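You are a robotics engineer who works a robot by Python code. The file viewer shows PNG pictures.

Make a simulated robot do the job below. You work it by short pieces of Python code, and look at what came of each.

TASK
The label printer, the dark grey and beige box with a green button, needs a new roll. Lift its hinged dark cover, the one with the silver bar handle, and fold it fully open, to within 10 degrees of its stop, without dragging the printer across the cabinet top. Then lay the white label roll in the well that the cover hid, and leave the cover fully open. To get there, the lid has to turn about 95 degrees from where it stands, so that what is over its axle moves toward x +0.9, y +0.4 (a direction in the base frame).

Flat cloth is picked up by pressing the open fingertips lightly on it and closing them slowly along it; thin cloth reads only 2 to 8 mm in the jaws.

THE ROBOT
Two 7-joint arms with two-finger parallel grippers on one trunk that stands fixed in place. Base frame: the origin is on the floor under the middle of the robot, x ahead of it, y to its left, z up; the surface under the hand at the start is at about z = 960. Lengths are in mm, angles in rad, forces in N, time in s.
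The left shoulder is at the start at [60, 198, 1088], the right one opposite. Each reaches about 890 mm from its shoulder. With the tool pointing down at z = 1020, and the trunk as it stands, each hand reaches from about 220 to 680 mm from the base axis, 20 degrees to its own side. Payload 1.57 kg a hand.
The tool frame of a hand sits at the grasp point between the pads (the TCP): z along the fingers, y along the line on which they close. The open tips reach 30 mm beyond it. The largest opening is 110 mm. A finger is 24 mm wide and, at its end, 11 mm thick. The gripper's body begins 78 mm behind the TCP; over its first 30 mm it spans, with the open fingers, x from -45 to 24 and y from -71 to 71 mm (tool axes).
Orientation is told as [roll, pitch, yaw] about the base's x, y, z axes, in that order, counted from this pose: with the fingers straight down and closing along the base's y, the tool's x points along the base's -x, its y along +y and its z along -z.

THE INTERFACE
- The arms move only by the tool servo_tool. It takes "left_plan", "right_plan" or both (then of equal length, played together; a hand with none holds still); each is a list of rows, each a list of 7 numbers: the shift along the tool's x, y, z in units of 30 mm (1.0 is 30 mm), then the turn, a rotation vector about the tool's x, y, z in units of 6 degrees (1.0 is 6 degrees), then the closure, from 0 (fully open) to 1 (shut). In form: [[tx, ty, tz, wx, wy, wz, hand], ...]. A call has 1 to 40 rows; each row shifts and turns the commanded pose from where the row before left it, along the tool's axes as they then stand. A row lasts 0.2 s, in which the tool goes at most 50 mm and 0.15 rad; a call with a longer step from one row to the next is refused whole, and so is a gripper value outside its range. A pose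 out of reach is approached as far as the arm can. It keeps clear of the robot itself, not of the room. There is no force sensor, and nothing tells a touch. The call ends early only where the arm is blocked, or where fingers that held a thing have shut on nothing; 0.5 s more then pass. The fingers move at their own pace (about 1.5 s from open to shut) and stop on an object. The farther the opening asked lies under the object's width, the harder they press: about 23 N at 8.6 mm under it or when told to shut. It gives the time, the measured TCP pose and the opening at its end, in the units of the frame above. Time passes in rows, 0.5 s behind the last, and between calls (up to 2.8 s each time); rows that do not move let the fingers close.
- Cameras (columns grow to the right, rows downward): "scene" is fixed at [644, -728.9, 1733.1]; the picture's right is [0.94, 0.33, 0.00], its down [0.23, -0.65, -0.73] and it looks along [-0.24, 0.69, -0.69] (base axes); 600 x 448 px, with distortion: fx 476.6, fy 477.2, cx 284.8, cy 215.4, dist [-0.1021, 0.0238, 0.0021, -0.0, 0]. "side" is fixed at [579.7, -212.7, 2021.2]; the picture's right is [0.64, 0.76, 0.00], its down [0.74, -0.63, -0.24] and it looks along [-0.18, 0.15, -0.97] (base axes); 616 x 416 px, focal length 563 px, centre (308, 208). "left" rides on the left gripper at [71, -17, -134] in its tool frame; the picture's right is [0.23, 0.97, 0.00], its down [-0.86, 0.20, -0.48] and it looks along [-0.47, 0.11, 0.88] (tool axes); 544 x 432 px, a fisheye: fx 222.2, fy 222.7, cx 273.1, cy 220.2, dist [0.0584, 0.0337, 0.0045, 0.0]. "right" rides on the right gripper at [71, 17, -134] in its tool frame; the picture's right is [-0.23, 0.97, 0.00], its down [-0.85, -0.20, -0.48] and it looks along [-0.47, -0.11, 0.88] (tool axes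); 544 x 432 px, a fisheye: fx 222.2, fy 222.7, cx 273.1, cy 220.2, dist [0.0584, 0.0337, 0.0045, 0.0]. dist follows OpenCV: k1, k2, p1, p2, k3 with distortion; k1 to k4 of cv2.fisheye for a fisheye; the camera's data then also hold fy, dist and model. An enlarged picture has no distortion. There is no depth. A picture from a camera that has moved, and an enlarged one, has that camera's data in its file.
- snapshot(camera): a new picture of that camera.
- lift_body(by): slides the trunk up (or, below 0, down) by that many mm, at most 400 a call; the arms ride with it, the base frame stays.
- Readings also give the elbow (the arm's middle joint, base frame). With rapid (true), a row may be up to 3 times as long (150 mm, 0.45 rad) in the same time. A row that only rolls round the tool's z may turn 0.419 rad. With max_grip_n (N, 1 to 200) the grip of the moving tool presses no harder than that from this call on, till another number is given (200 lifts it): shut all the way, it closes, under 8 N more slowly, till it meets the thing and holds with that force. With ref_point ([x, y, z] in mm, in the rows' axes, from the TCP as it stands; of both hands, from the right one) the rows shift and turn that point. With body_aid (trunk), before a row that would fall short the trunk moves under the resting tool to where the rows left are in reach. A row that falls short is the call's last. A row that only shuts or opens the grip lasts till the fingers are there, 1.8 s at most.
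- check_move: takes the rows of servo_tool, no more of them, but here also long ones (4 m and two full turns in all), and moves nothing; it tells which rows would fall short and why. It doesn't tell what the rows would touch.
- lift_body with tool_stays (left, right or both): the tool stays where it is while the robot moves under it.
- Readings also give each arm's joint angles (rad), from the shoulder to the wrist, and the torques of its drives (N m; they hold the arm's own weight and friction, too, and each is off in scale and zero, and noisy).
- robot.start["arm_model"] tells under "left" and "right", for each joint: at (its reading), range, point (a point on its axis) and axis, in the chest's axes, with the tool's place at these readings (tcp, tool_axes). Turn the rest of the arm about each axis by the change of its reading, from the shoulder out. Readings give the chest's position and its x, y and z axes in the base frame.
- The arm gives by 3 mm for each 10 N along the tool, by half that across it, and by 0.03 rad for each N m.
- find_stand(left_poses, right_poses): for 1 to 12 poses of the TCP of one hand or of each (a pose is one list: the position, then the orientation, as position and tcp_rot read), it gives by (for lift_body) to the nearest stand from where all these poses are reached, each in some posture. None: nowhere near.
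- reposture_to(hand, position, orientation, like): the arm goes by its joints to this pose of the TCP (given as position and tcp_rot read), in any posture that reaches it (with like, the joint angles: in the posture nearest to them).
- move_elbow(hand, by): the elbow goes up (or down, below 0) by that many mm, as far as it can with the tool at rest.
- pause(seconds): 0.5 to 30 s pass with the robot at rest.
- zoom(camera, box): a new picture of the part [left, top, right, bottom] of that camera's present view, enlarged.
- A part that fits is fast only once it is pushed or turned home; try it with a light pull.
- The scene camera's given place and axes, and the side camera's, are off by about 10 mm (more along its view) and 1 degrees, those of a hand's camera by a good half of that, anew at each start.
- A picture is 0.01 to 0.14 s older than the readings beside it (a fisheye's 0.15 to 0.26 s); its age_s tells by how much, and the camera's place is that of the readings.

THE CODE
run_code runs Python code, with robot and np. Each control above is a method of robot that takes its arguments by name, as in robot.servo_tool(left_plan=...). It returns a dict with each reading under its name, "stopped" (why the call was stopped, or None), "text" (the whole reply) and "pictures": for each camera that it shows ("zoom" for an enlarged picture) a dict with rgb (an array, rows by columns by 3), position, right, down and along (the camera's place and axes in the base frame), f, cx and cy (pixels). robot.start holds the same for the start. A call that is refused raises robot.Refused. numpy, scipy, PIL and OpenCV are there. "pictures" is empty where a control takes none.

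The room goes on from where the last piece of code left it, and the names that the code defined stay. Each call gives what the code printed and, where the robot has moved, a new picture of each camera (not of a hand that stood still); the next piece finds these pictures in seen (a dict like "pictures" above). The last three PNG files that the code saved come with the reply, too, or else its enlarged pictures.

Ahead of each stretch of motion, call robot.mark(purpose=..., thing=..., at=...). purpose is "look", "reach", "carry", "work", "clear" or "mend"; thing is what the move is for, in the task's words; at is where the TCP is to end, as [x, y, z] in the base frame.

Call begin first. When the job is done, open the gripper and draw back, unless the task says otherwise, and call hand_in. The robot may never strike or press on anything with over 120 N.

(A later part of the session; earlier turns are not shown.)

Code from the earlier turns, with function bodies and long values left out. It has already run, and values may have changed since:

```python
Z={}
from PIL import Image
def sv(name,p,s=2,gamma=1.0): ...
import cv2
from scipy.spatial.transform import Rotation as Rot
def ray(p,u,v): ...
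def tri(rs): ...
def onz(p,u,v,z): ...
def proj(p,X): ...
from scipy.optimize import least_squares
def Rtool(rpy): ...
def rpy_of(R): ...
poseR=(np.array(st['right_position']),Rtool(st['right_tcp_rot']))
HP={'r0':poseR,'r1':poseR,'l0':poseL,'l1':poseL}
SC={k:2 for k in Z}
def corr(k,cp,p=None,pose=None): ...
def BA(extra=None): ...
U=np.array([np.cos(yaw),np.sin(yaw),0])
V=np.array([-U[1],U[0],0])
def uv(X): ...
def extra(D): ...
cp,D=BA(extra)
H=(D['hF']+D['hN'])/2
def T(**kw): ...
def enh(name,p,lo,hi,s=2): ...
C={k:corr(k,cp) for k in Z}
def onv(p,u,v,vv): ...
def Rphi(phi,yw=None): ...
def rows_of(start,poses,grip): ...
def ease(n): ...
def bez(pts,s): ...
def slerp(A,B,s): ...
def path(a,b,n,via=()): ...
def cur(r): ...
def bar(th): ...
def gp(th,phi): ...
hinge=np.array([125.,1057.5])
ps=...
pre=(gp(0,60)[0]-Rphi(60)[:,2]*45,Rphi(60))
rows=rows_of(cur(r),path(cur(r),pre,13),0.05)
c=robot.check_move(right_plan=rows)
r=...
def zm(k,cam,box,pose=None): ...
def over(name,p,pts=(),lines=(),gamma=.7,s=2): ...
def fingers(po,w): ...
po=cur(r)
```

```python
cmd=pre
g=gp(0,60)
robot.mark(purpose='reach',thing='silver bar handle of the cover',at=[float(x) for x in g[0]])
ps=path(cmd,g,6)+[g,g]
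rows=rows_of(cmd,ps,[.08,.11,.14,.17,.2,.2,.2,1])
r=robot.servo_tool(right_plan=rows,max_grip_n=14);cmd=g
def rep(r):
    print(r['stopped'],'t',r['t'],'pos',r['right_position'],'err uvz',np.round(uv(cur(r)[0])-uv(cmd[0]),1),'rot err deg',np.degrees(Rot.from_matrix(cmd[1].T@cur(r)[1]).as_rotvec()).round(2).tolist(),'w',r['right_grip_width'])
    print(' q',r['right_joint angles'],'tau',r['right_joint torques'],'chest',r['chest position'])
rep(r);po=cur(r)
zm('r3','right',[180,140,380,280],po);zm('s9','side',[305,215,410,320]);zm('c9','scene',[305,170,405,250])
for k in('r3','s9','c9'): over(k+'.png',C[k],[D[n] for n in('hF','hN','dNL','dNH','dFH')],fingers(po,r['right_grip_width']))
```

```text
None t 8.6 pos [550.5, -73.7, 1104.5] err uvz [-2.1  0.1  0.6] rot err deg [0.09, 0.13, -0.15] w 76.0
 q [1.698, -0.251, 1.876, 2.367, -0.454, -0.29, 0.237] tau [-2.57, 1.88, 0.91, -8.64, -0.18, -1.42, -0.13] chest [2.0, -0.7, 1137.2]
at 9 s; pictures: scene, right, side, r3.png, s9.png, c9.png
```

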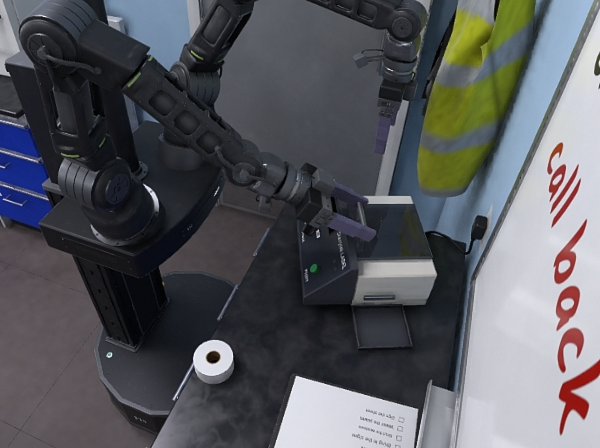

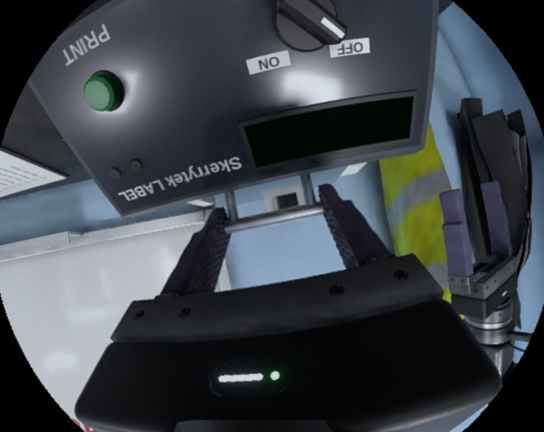

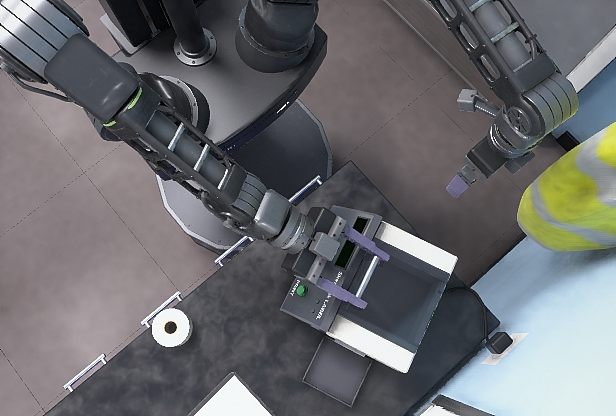

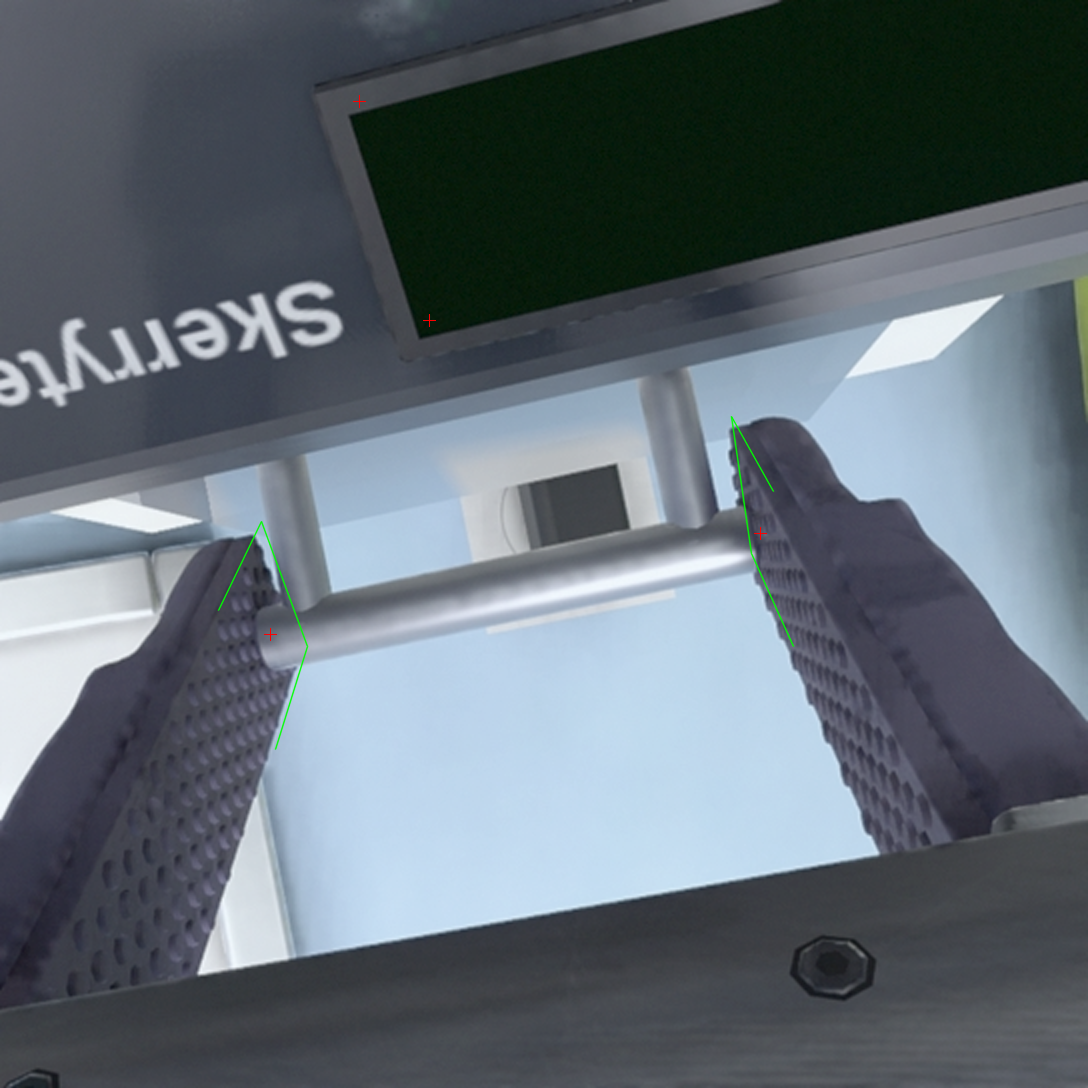

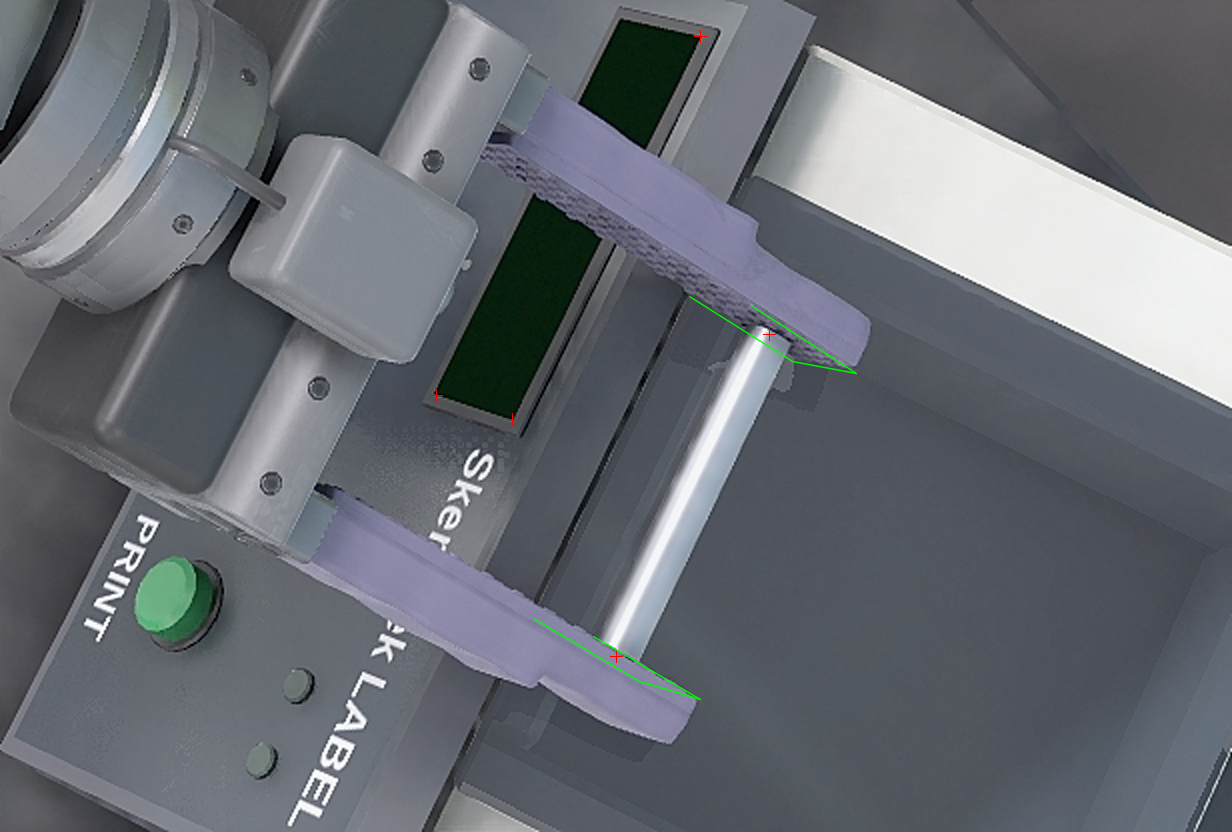

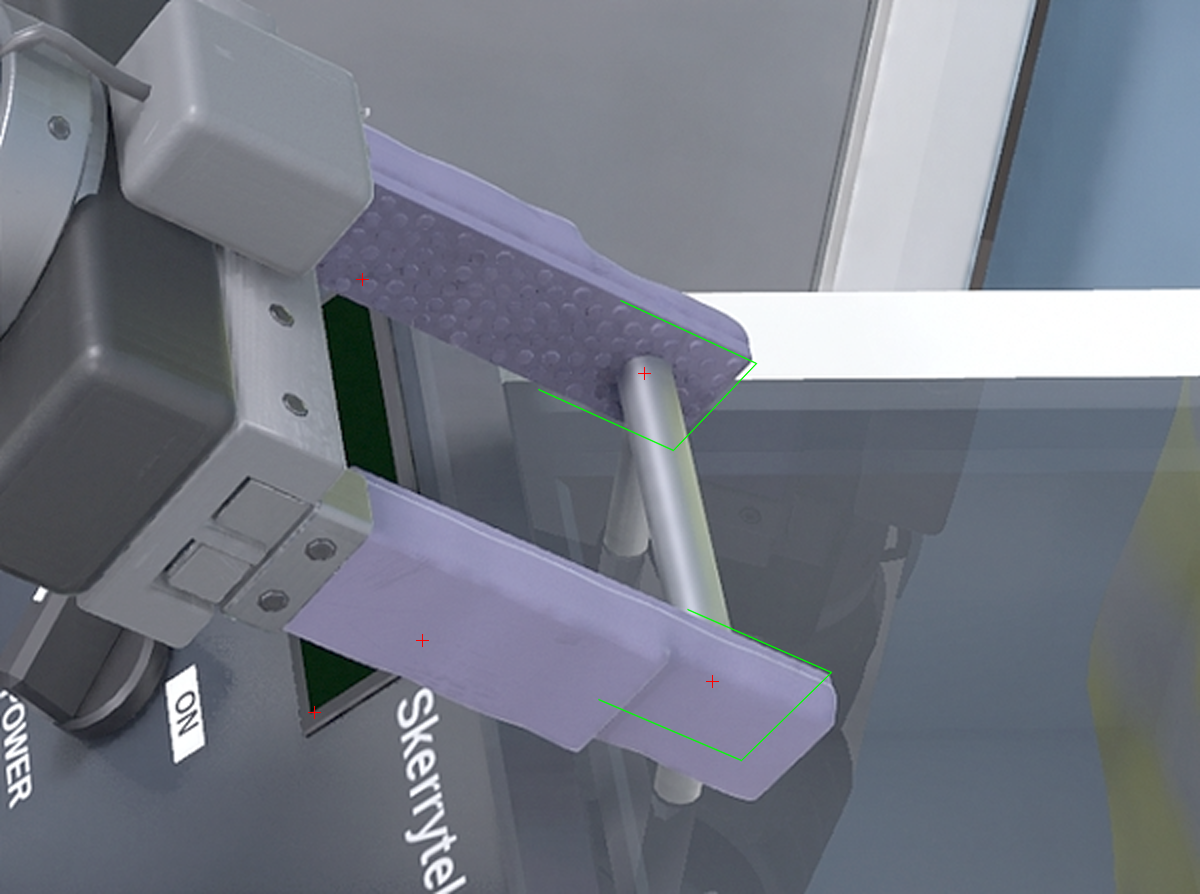

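```python
print(r['text'])
def phi_of(t,phe=30):
    # turns with the cover at first, then eases to a steady lean
    T_=2*(60-phe)
    return phe+(60-phe)*max(0,1-t/T_)**2
for phe in(27,30,33):
    ths=list(np.arange(3,108.1,3))
    c=robot.check_move(right_plan=rows_of(cmd,[gp(t,phi_of(t,phe)) for t in ths],1));print(phe,c['text'])
```

```text
t: 8.6
left_position: [549.7, 198.1, 1134.6]
left_tcp_rot: [0.001, 0.001, 0.0]
left_grip_width: 109.9
left_joint angles: [-0.525, 0.464, -0.504, 1.374, -0.134, 1.379, 0.091]
left_joint torques: [-4.42, -8.19, 0.99, -8.87, -0.08, -0.03, 0.09]
left_elbow: [213.3, 223.8, 1405.0]
right_position: [550.5, -73.7, 1104.5]
right_tcp_rot: [-0.006, -1.045, 0.396]
right_grip_width: 76.0
right_joint angles: [1.698, -0.251, 1.876, 2.367, -0.454, -0.29, 0.237]
right_joint torques: [-2.57, 1.88, 0.91, -8.64, -0.18, -1.42, -0.13]
right_elbow: [104.4, -223.8, 1444.7]
right joints allow a turn about the tool's z of: [3.316, -4.538]
trunk travel left (down, up): [-586.0, 4.0]
chest position: [2.0, -0.7, 1137.2]
chest axes: [[1.0, -0.0001, -0.0016], [0.0001, 1.0, 0.0002], [0.0016, -0.0002, 1.0]]
27 right hand would fall short: row 29, 30, 31, 32, 33, 34, 35, 36 (row 29: joint 1, 6 at its end (1 is at the shoulder); short by 7.0 mm and 0.0 rad; no clear posture reaches the last pose from here; it does with the tool turned by [0.105, -0.244, 0.0] rad about the base axes; with body_aid the robot looks for a place from which the rows are in reach)
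30 right hand would fall short: row 31, 32, 33, 34, 35, 36 (row 31: joint 1 at its end (1 is at the shoulder); short by 5.0 mm and 0.0 rad; another posture of the arm reaches the last pose; with body_aid the robot looks for a place from which the rows are in reach)
33 right hand would fall short: row 34, 35, 36 (row 34: joint 1 at its end (1 is at the shoulder); short by 6.0 mm and 0.0 rad; another posture of the arm reaches the last pose; with body_aid the robot looks for a place from which the rows are in reach)
at 9 s; pictures: scene, side
```

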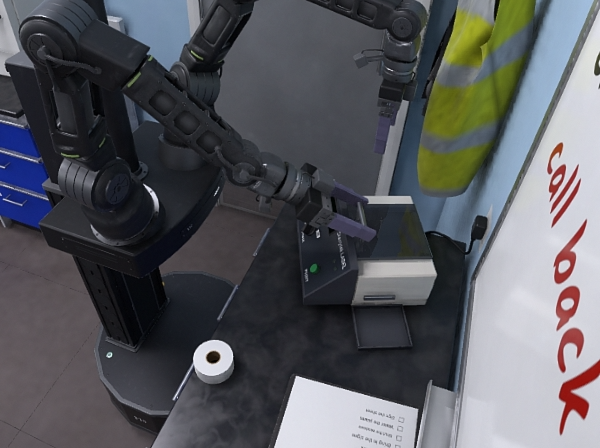

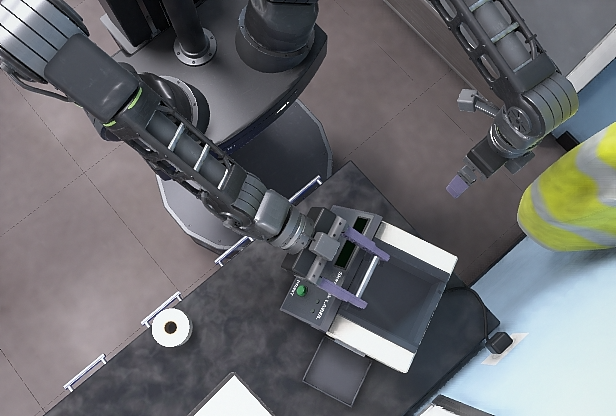

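```python
AM=robot.start['arm_model']['right']
def fk(q,chest):
    R=np.eye(3);t=np.zeros(3);pts=[]
    for i in range(7):
        a=np.array(AM['axis'][i]);a/=np.linalg.norm(a);p=np.array(AM['point'][i])
        pts.append(R@p+t+chest)
        Ri=Rot.from_rotvec(a*(q[i]-AM['at'][i])).as_matrix()
        t=t+R@(p-Ri@p);R=R@Ri
    return R@np.array(AM['tcp'])+t+chest,R@np.array(AM['tool_axes']).T,pts
chest=np.array(r['chest position']);q0=np.array(r['right_joint angles'])
p,Rm,pts=fk(q0,chest);print(p,cur(r)[0],np.degrees(Rot.from_matrix(Rm.T@cur(r)[1]).as_rotvec()))
lo,hi=np.array(AM['range']).T
def ik(pose,q,q1=None):
    def f(x):
        p,Rm,_=fk(x,chest)
        e=np.r_[p-pose[0],200*Rot.from_matrix(Rm.T@pose[1]).as_rotvec(),0.05*(x-q)]
        return e if q1 is None else np.r_[e,3*(x[0]-q1)]
    s=least_squares(f,np.clip(q,lo+1e-3,hi-1e-3),bounds=(lo,hi));return s.x,np.linalg.norm(s.fun[:6])
for th in(60,75,85,92,96,100,104):
    for ph in(30,33,36,39):
        q,e=ik(gp(th,ph),np.array([2.2,-1,1.5,1,0,1,0.]),q1=1.8)
        print(th,ph,'rel',th+ph,np.round(q,2).tolist(),round(e,1),fk(q,chest)[2][3])
for phe in(34,35,36,38):
    ths=list(np.arange(3,108.1,3))
    c=robot.check_move(right_plan=rows_of(cmd,[gp(t,phi_of(t,phe)) for t in ths],1));print(phe,c['text'])
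```

```text
[ 549.1  -74.1 1106.5] [ 550.5  -73.7 1104.5] [0.1 0.2 0.1]
60 30 rel 90 [2.0, -1.06, 1.57, 1.29, 1.04, 1.21, -0.65] 0.0 [ 204.2  -34.3 1357.3]
60 33 rel 93 [1.95, -1.04, 1.57, 1.37, 1.06, 1.14, -0.69] 0.0 [ 192.8  -33.  1363.4]
60 36 rel 96 [1.91, -1.02, 1.57, 1.44, 1.09, 1.06, -0.74] 0.0 [ 182.2  -32.6 1369.1]
60 39 rel 99 [1.88, -1.0, 1.58, 1.51, 1.13, 0.99, -0.79] 0.0 [ 172.4  -33.2 1374.4]
75 30 rel 105 [2.13, -1.14, 1.57, 1.08, 1.11, 1.28, -0.58] 0.0 [ 238.7  -39.1 1334.4]
75 33 rel 108 [2.08, -1.12, 1.57, 1.17, 1.13, 1.2, -0.63] 0.0 [ 226.3  -33.8 1340.7]
75 36 rel 111 [2.03, -1.11, 1.57, 1.26, 1.16, 1.13, -0.68] 0.0 [ 215.   -29.8 1346.3]
75 39 rel 114 [1.99, -1.09, 1.57, 1.34, 1.2, 1.06, -0.73] 0.0 [ 204.6  -26.8 1351.2]
85 30 rel 115 [2.23, -1.18, 1.57, 0.93, 1.15, 1.31, -0.52] 0.0 [ 262.1  -47.2 1317.5]
85 33 rel 118 [2.17, -1.17, 1.57, 1.04, 1.17, 1.24, -0.58] 0.0 [ 248.8  -38.7 1324.4]
85 36 rel 121 [2.11, -1.16, 1.57, 1.13, 1.2, 1.16, -0.63] 0.0 [ 236.8  -32.1 1330.2]
85 39 rel 124 [2.07, -1.15, 1.57, 1.22, 1.24, 1.09, -0.69] 0.0 [ 226.   -26.8 1335.1]
92 30 rel 122 [2.25, -1.21, 1.57, 0.88, 1.18, 1.29, -0.5] 4.9 [ 269.2  -47.6 1309.5]
92 33 rel 125 [2.23, -1.2, 1.57, 0.94, 1.2, 1.25, -0.54] 0.0 [ 264.1  -44.1 1312.4]
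92 36 rel 128 [2.17, -1.19, 1.57, 1.05, 1.23, 1.18, -0.6] 0.0 [ 251.6  -35.4 1318.5]
92 39 rel 131 [2.12, -1.18, 1.57, 1.14, 1.27, 1.11, -0.66] 0.0 [ 240.4  -28.4 1323.6]
96 30 rel 126 [2.25, -1.22, 1.57, 0.89, 1.19, 1.27, -0.5] 9.2 [ 270.1  -45.3 1306.3]
96 33 rel 129 [2.25, -1.22, 1.57, 0.9, 1.22, 1.25, -0.52] 1.6 [ 270.   -45.5 1306.6]
96 36 rel 132 [2.2, -1.21, 1.57, 1.0, 1.24, 1.18, -0.58] 0.0 [ 259.7  -37.8 1311.8]
96 39 rel 135 [2.15, -1.2, 1.57, 1.1, 1.28, 1.11, -0.64] 0.0 [ 248.3  -29.9 1317. ]
100 30 rel 130 [2.25, -1.23, 1.57, 0.89, 1.2, 1.25, -0.5] 13.4 [ 271.   -42.9 1303. ]
100 33 rel 133 [2.25, -1.23, 1.57, 0.91, 1.23, 1.22, -0.52] 5.7 [ 270.9  -43.  1303.2]
100 36 rel 136 [2.24, -1.23, 1.57, 0.95, 1.26, 1.19, -0.56] 0.0 [ 267.7  -40.7 1305. ]
100 39 rel 139 [2.18, -1.22, 1.57, 1.05, 1.3, 1.12, -0.63] 0.0 [ 255.9  -31.6 1310.3]
104 30 rel 134 [2.25, -1.25, 1.57, 0.89, 1.21, 1.22, -0.5] 17.3 [ 271.9  -40.4 1299.5]
104 33 rel 137 [2.25, -1.25, 1.57, 0.91, 1.24, 1.2, -0.53] 9.7 [ 271.8  -40.5 1299.6]
104 36 rel 140 [2.25, -1.25, 1.57, 0.93, 1.27, 1.18, -0.55] 2.1 [ 271.8  -40.6 1299.7]
104 39 rel 143 [2.21, -1.24, 1.57, 1.01, 1.31, 1.12, -0.61] 0.0 [ 263.3  -33.7 1303.7]
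34 right hand would fall short: row 34, 35, 36 (row 34: joint 1 at its end (1 is at the shoulder); short by 4.0 mm and 0.0 rad; another posture of the arm reaches the last pose; with body_aid the robot looks for a place from which the rows are in reach)
35 right hand would fall short: row 35, 36 (row 35: joint 1 at its end (1 is at the shoulder); short by 5.0 mm and 0.0 rad; another posture of the arm reaches the last pose; with body_aid the robot looks for a place from which the rows are in reach)
36 right hand would fall short: row 36 (row 36: joint 1 at its end (1 is at the shoulder); short by 6.0 mm and 0.0 rad; another posture of the arm reaches the last pose; with body_aid the robot looks for a place from which the rows are in reach)
38 every row is in reach
at 9 s; pictures: scene, side
```

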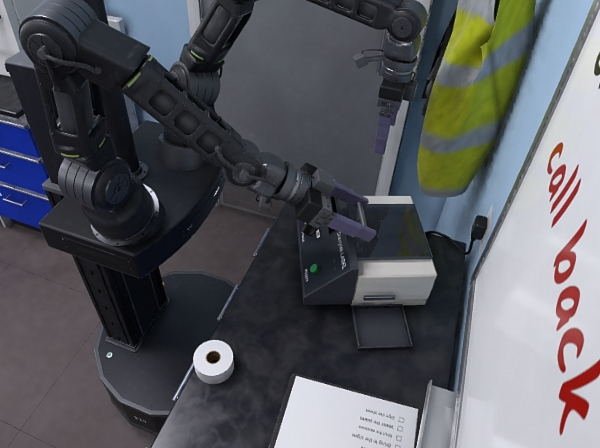

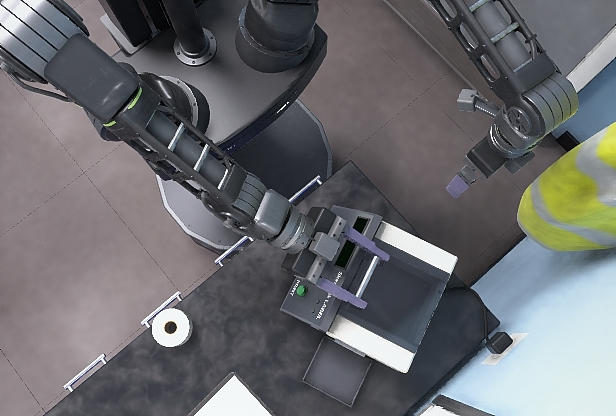

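```python
OFF=np.array([0.3,0,13.3]);cmd=gp(0,60)
robot.mark(purpose='work',thing='hinged dark cover',at=[float(x) for x in gp(95,35)[0]])
def trap(n,k=3):
    w=np.minimum(1,np.minimum(np.arange(1,n+1),np.arange(n,0,-1))/(k+.5));return np.cumsum(w)/w.sum()
ps=[gp(t,phi_of(t,34)) for t in 45*trap(16)]
r=robot.servo_tool(right_plan=rows_of(cmd,ps,1));cmd=ps[-1];rep(r);po=cur(r)
def lidpt(u,v,z,th,hg=None):
    hg=hinge if hg is None else hg
    a,b=u-hg[0],z-hg[1];t=np.radians(th)
    P=H+U*(hg[0]+a*np.cos(t)+b*np.sin(t))+V*v;P[2]=hg[1]-a*np.sin(t)+b*np.cos(t);return P
def lid(th): return [[lidpt(u,v,z,th) for u,v in[(-16.5,-73.8),(126.5,-73.8),(126.5,74),(-16.5,74),(-16.5,-73.8)]] for z in(1064.2,1057.7)]
zm('r4','right',[180,140,380,280],po);zm('s10','side',[325,225,475,365]);zm('c10','scene',[335,150,465,290])
fixed=[D[n] for n in('dNL','dNH','dFH','bodyBF','pTNb')]
over('r4.png',C['r4'],[],fingers(po,r['right_grip_width']))
for k in('s10','c10'): over(k+'.png',C[k],fixed,lid(45)[:1])
```

```text
None t 12.2 pos [614.2, -47.3, 1189.6] err uvz [-1.4  0.2  4. ] rot err deg [-0.07, 0.09, -0.1] w 76.0
 q [2.03, -0.473, 2.196, 1.585, 0.197, 0.756, -0.278] tau [-3.77, 7.19, 1.21, -8.41, 0.56, -0.96, -0.09] chest [1.5, -0.9, 1137.3]
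at 12 s; pictures: scene, right, side, r4.png, s10.png, c10.png
```

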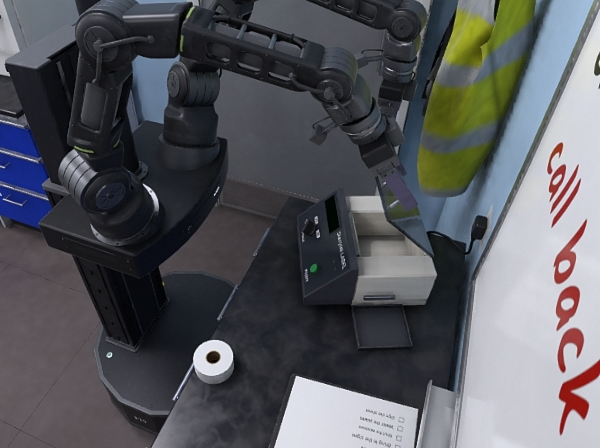

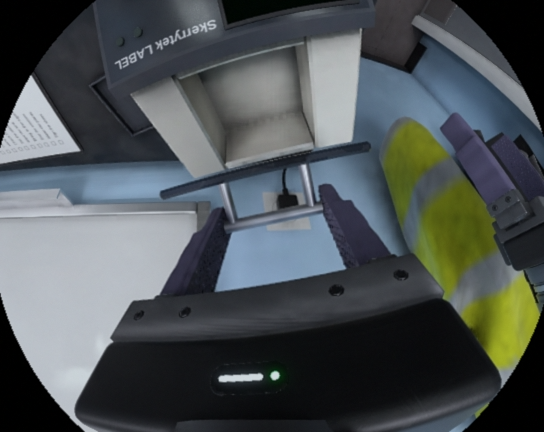

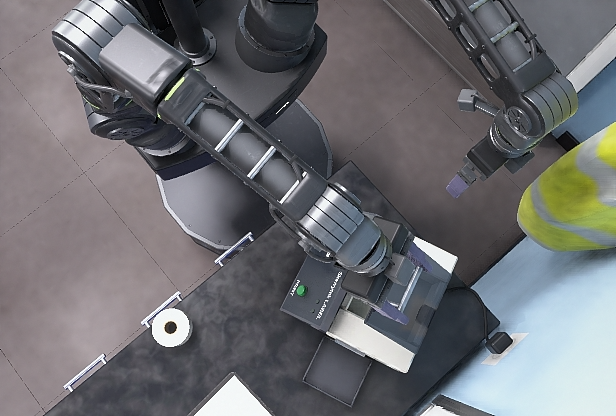

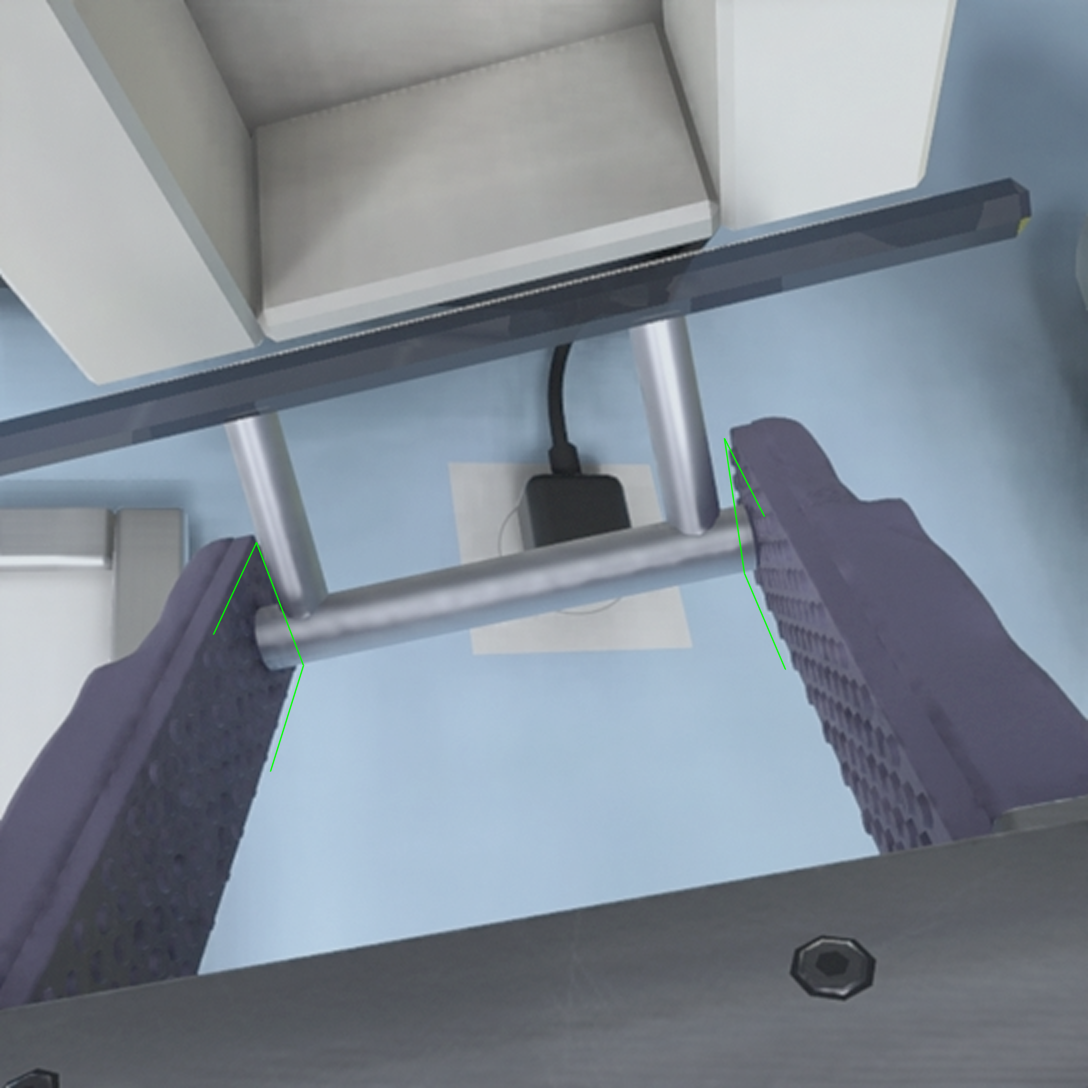

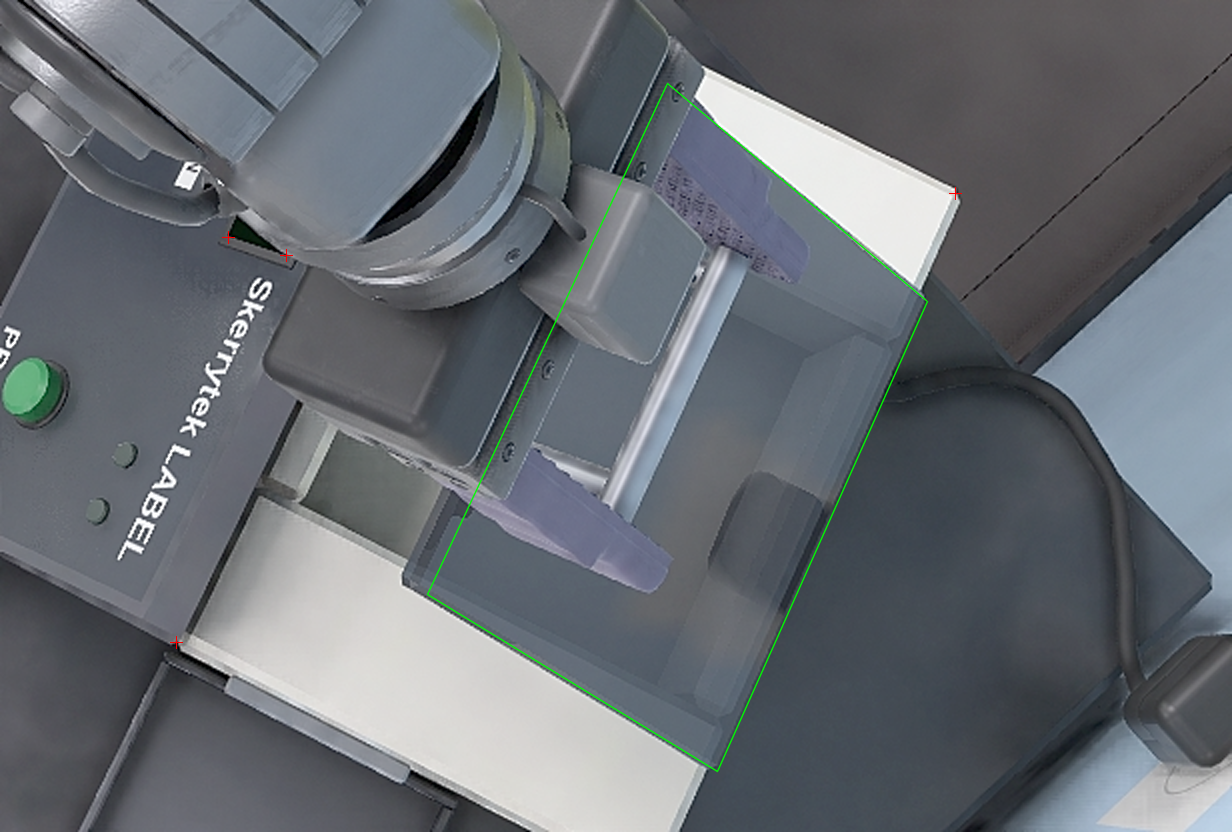

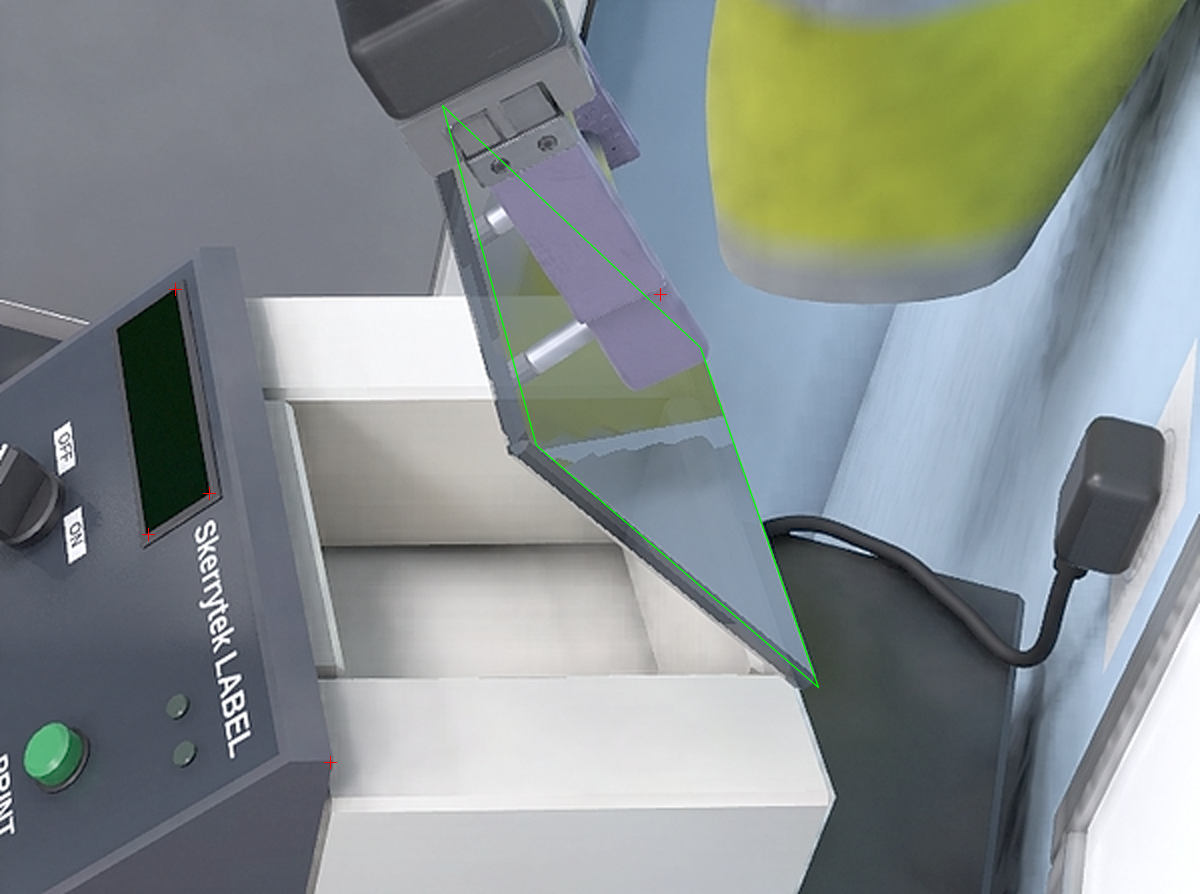

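```python
for k in('r1','r2','r3','r4'):
    p=Z[k];P_,R_=HP[k];Rc=np.stack([p['right'],p['down'],p['along']],1)
    print(k,R_.T@(p['position']-P_),np.degrees(Rot.from_matrix(R_.T@Rc).as_rotvec()).round(2).tolist())
print('bar by reading',uv(po[0]+po[1]@np.array([.5,0,14.1])),'model',uv(bar(45)))
zm('c11','scene',[372,205,447,270]);zm('s11','side',[355,250,458,345])
for k in('c11','s11'): over(k+'.png',C[k],[bar(45)+V*s*37.6 for s in(-1,1)]+[lidpt(0,-30,1064.2,45)]+[X for L in lid(45) for X in L],[])
```

```text
r1 [  73.6   17.2 -135.3] [-20.44, -25.7, 100.64]
r2 [  73.    19.  -134.7] [-20.36, -25.65, 100.77]
r3 [  71.    16.3 -135.1] [-20.51, -25.75, 100.74]
r4 [  73.7   18.4 -134.4] [-20.32, -25.82, 100.79]
bar by reading [  64.     0.2 1177.7] model [  65.2    0.  1174.4]
at 12 s; pictures: c11.png, s11.png
```

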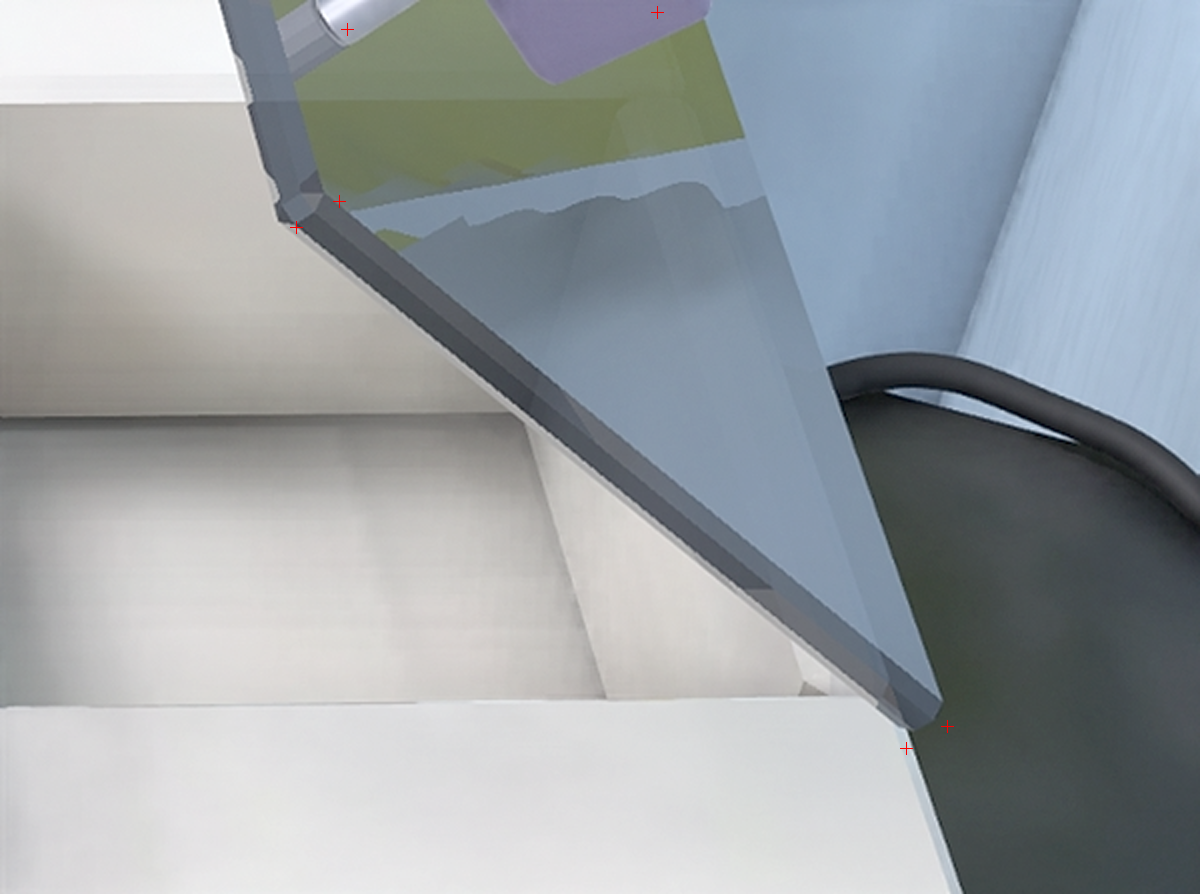

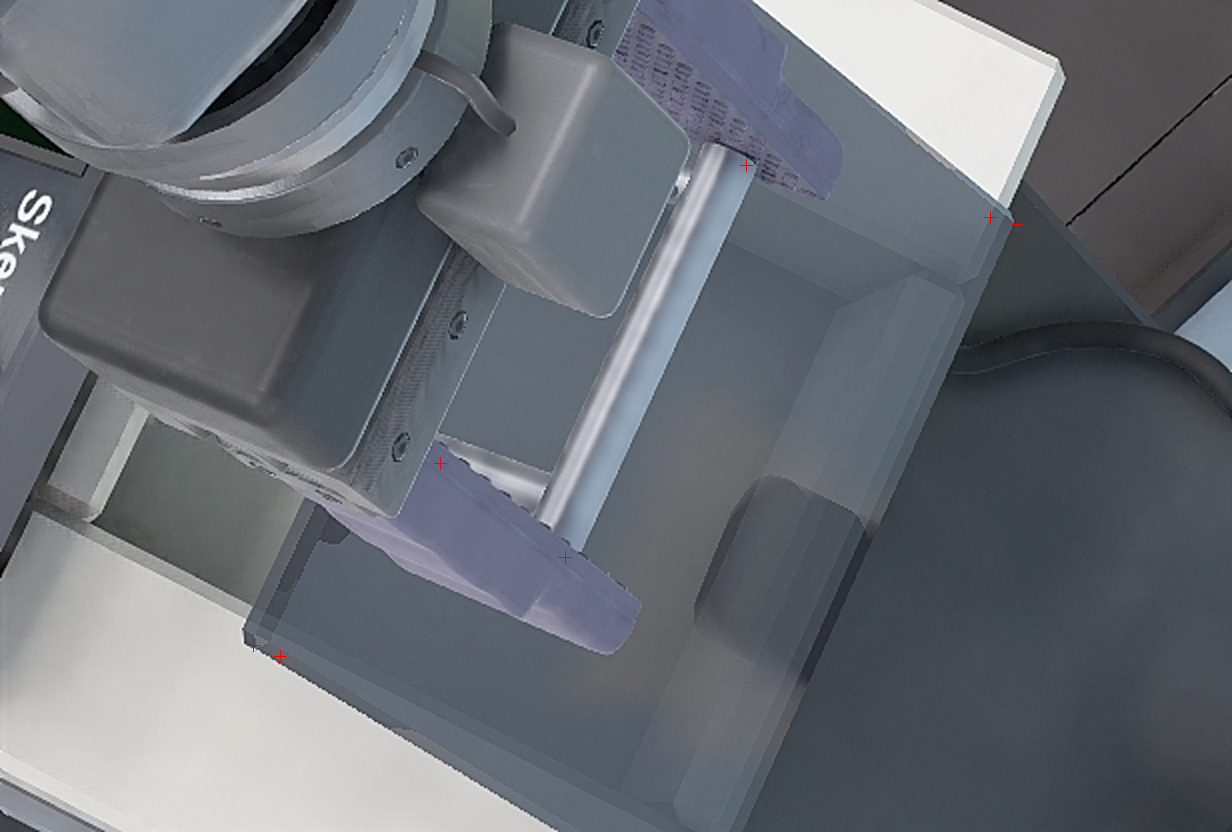

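```python
print(uv(onv(C['c11'],926.5/2,726.5/2,-72.5)),uv(onv(C['c7'],736.5/2,449/2,-72.5)))
hinge=np.array([126.8,1060.5])
ths=45+45*trap(16)
ps=[gp(t,34.4) for t in ths]
rows=rows_of(cmd,ps,1)
c=robot.check_move(right_plan=rows_of(cmd,ps+[gp(t,34.4) for t in(93,96,99,102,105)],1));print(c['text'])
r=robot.servo_tool(right_plan=rows);cmd=ps[-1];rep(r);po=cur(r)
def look(th,tag):
    po=cur(r)
    zm('r'+tag,'right',[180,140,380,280],po);zm('s'+tag,'side',[350,240,500,380]);zm('c'+tag,'scene',[365,150,495,290])
    over('r'+tag+'.png',C['r'+tag],[],[])
    for k in('s'+tag,'c'+tag): over(k+'.png',C[k],fixed+[bar(th)+V*s*37.6 for s in(-1,1)]+[X for L in lid(th) for X in L],[])
look(90,'90')
```

```text
[ 128.7  -72.5 1059.5] [ 127.6  -72.5 1059.8]
right hand would fall short: row 21 (row 21: joint 1 at its end (1 is at the shoulder); short by 6.0 mm and 0.0 rad; another posture of the arm reaches the last pose; with body_aid the robot looks for a place from which the rows are in reach)
None t 15.8 pos [706.6, -9.0, 1203.8] err uvz [-0.4  0.4  5.4] rot err deg [-0.03, -0.32, -0.05] w 76.0
 q [2.225, -0.927, 2.011, 1.031, 0.702, 1.033, -0.436] tau [-4.39, 15.04, -1.49, -7.31, 0.38, 0.38, -0.06] chest [3.4, -0.2, 1137.7]
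at 16 s; pictures: scene, right, side, r90.png, s90.png, c90.png
```

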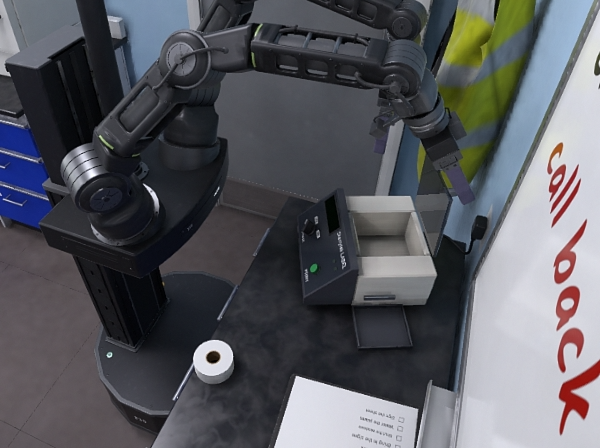

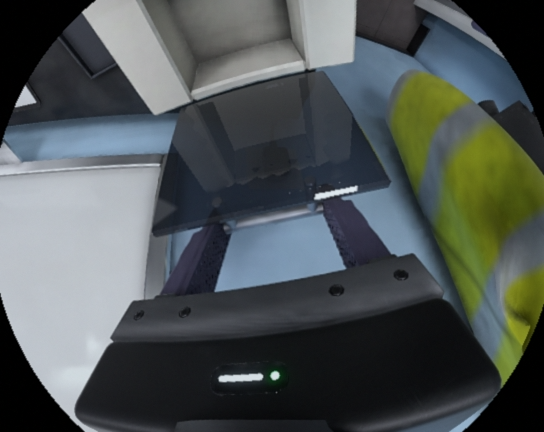

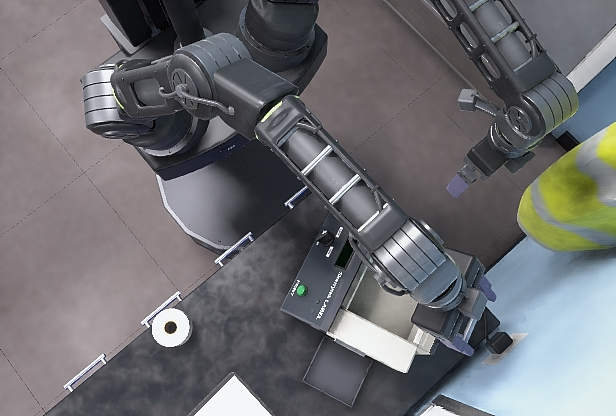

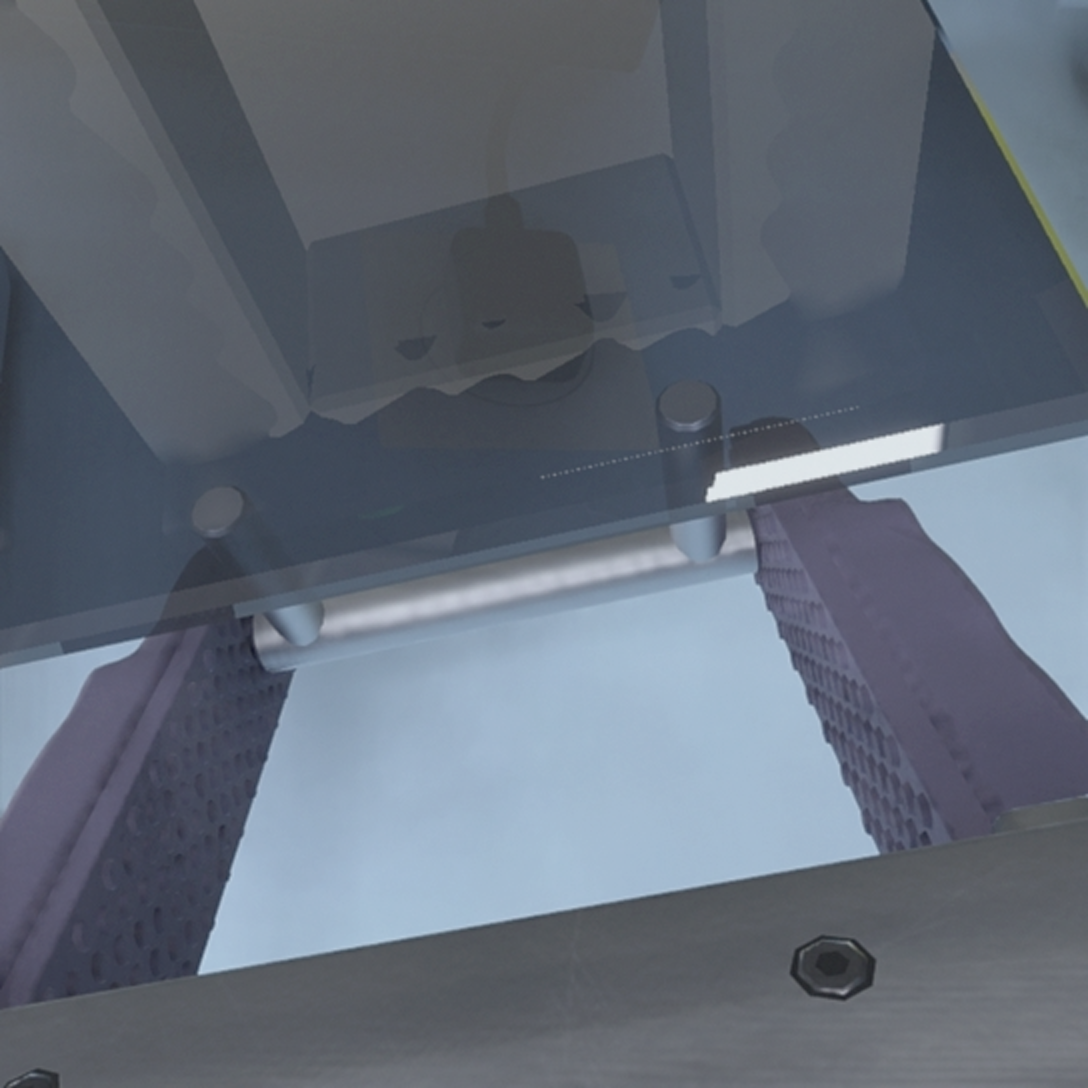

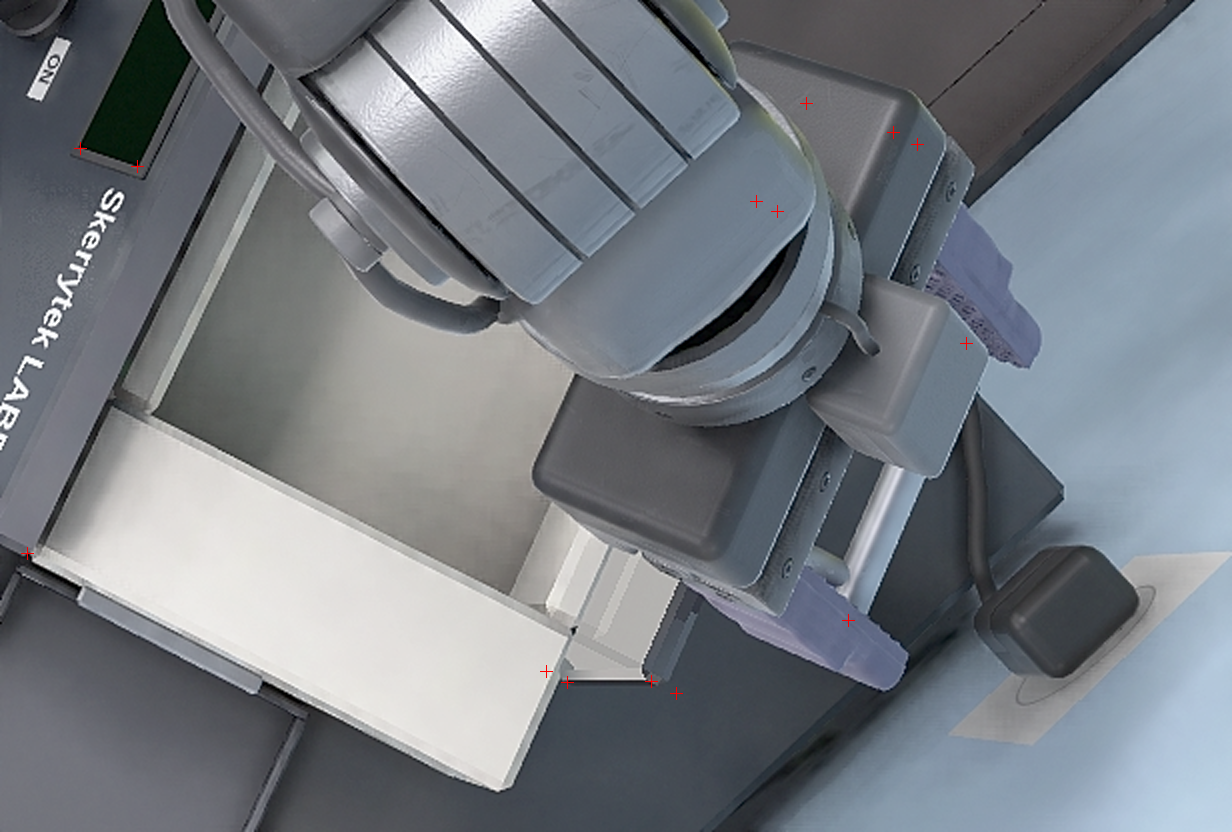

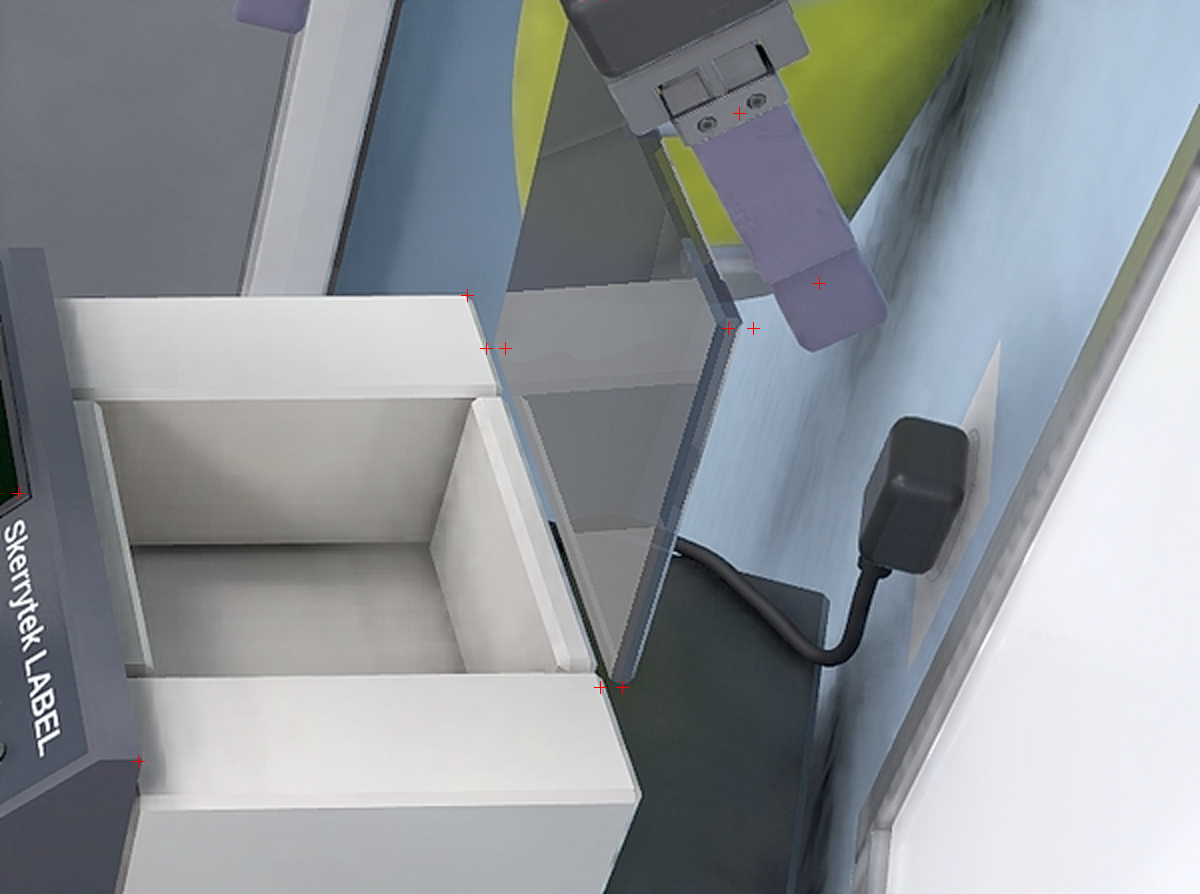

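```python
def lidang(k,top,bot):
    a=uv(onv(C[k],top[0]/2,top[1]/2,-73.2));b=uv(onv(C[k],bot[0]/2,bot[1]/2,-73.2))
    print('top',a,'bot',b,'len',np.linalg.norm(a-b),'angle',np.degrees(np.arctan2(a[2]-b[2],-(a[0]-b[0]))));return a,b
a,b=lidang('c90',(730,324),(620,682))
barT=np.array([.5,0,14.1])
print('bar by reading',uv(po[0]+po[1]@barT))
E=H+U*(a[0]+3.2);E[2]=a[2];print('edge in tool',po[1].T@(E-po[0]))
print('well floor far back',uv(T(c90=(430,543),r4=(657,22),s2=(808,352))[0]),T(c90=(430,543),r4=(657,22),s2=(808,352))[1])
for n,k,px in[('far top back','c90',(470,399)),('far top front','c90',(103,401)),('near top back','s90',(545,610)),('near top front','s90',(155,411))]: print(n,uv(onz(C[k],px[0]/2,px[1]/2,1054)))
print('floor', uv(onv(C['c90'],430/2,543/2,57)),uv(onv(C['c90'],135/2,545/2,57)),uv(onv(C['r4'],252/2,128/2,-58)))
zm('c91','scene',[412,178,492,265]);over('c91.png',C['c91'],[],fingers(po,76))
```

```text
top [ 124.5  -73.2 1204.5] bot [ 129.7  -73.2 1062.3] len 142.3274713938719 angle 87.91468493496899
bar by reading [ 164.1    0.4 1191.9]
edge in tool [ 23.3  -0.4 -17. ]
well floor far back [117.5  58.6 984.9] [0.9, 0.9, 0.8]
far top back [ 116.2   56.9 1054. ]
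far top front [  -4.8   57.5 1054. ]
near top back [ 118.1  -58.2 1054. ]
near top front [  -5.1  -58.  1054. ]
floor [116.4  57.  985.6] [ 14.2  57.  986.2] [121.6 -58.  980.4]
at 16 s; pictures: c91.png
```

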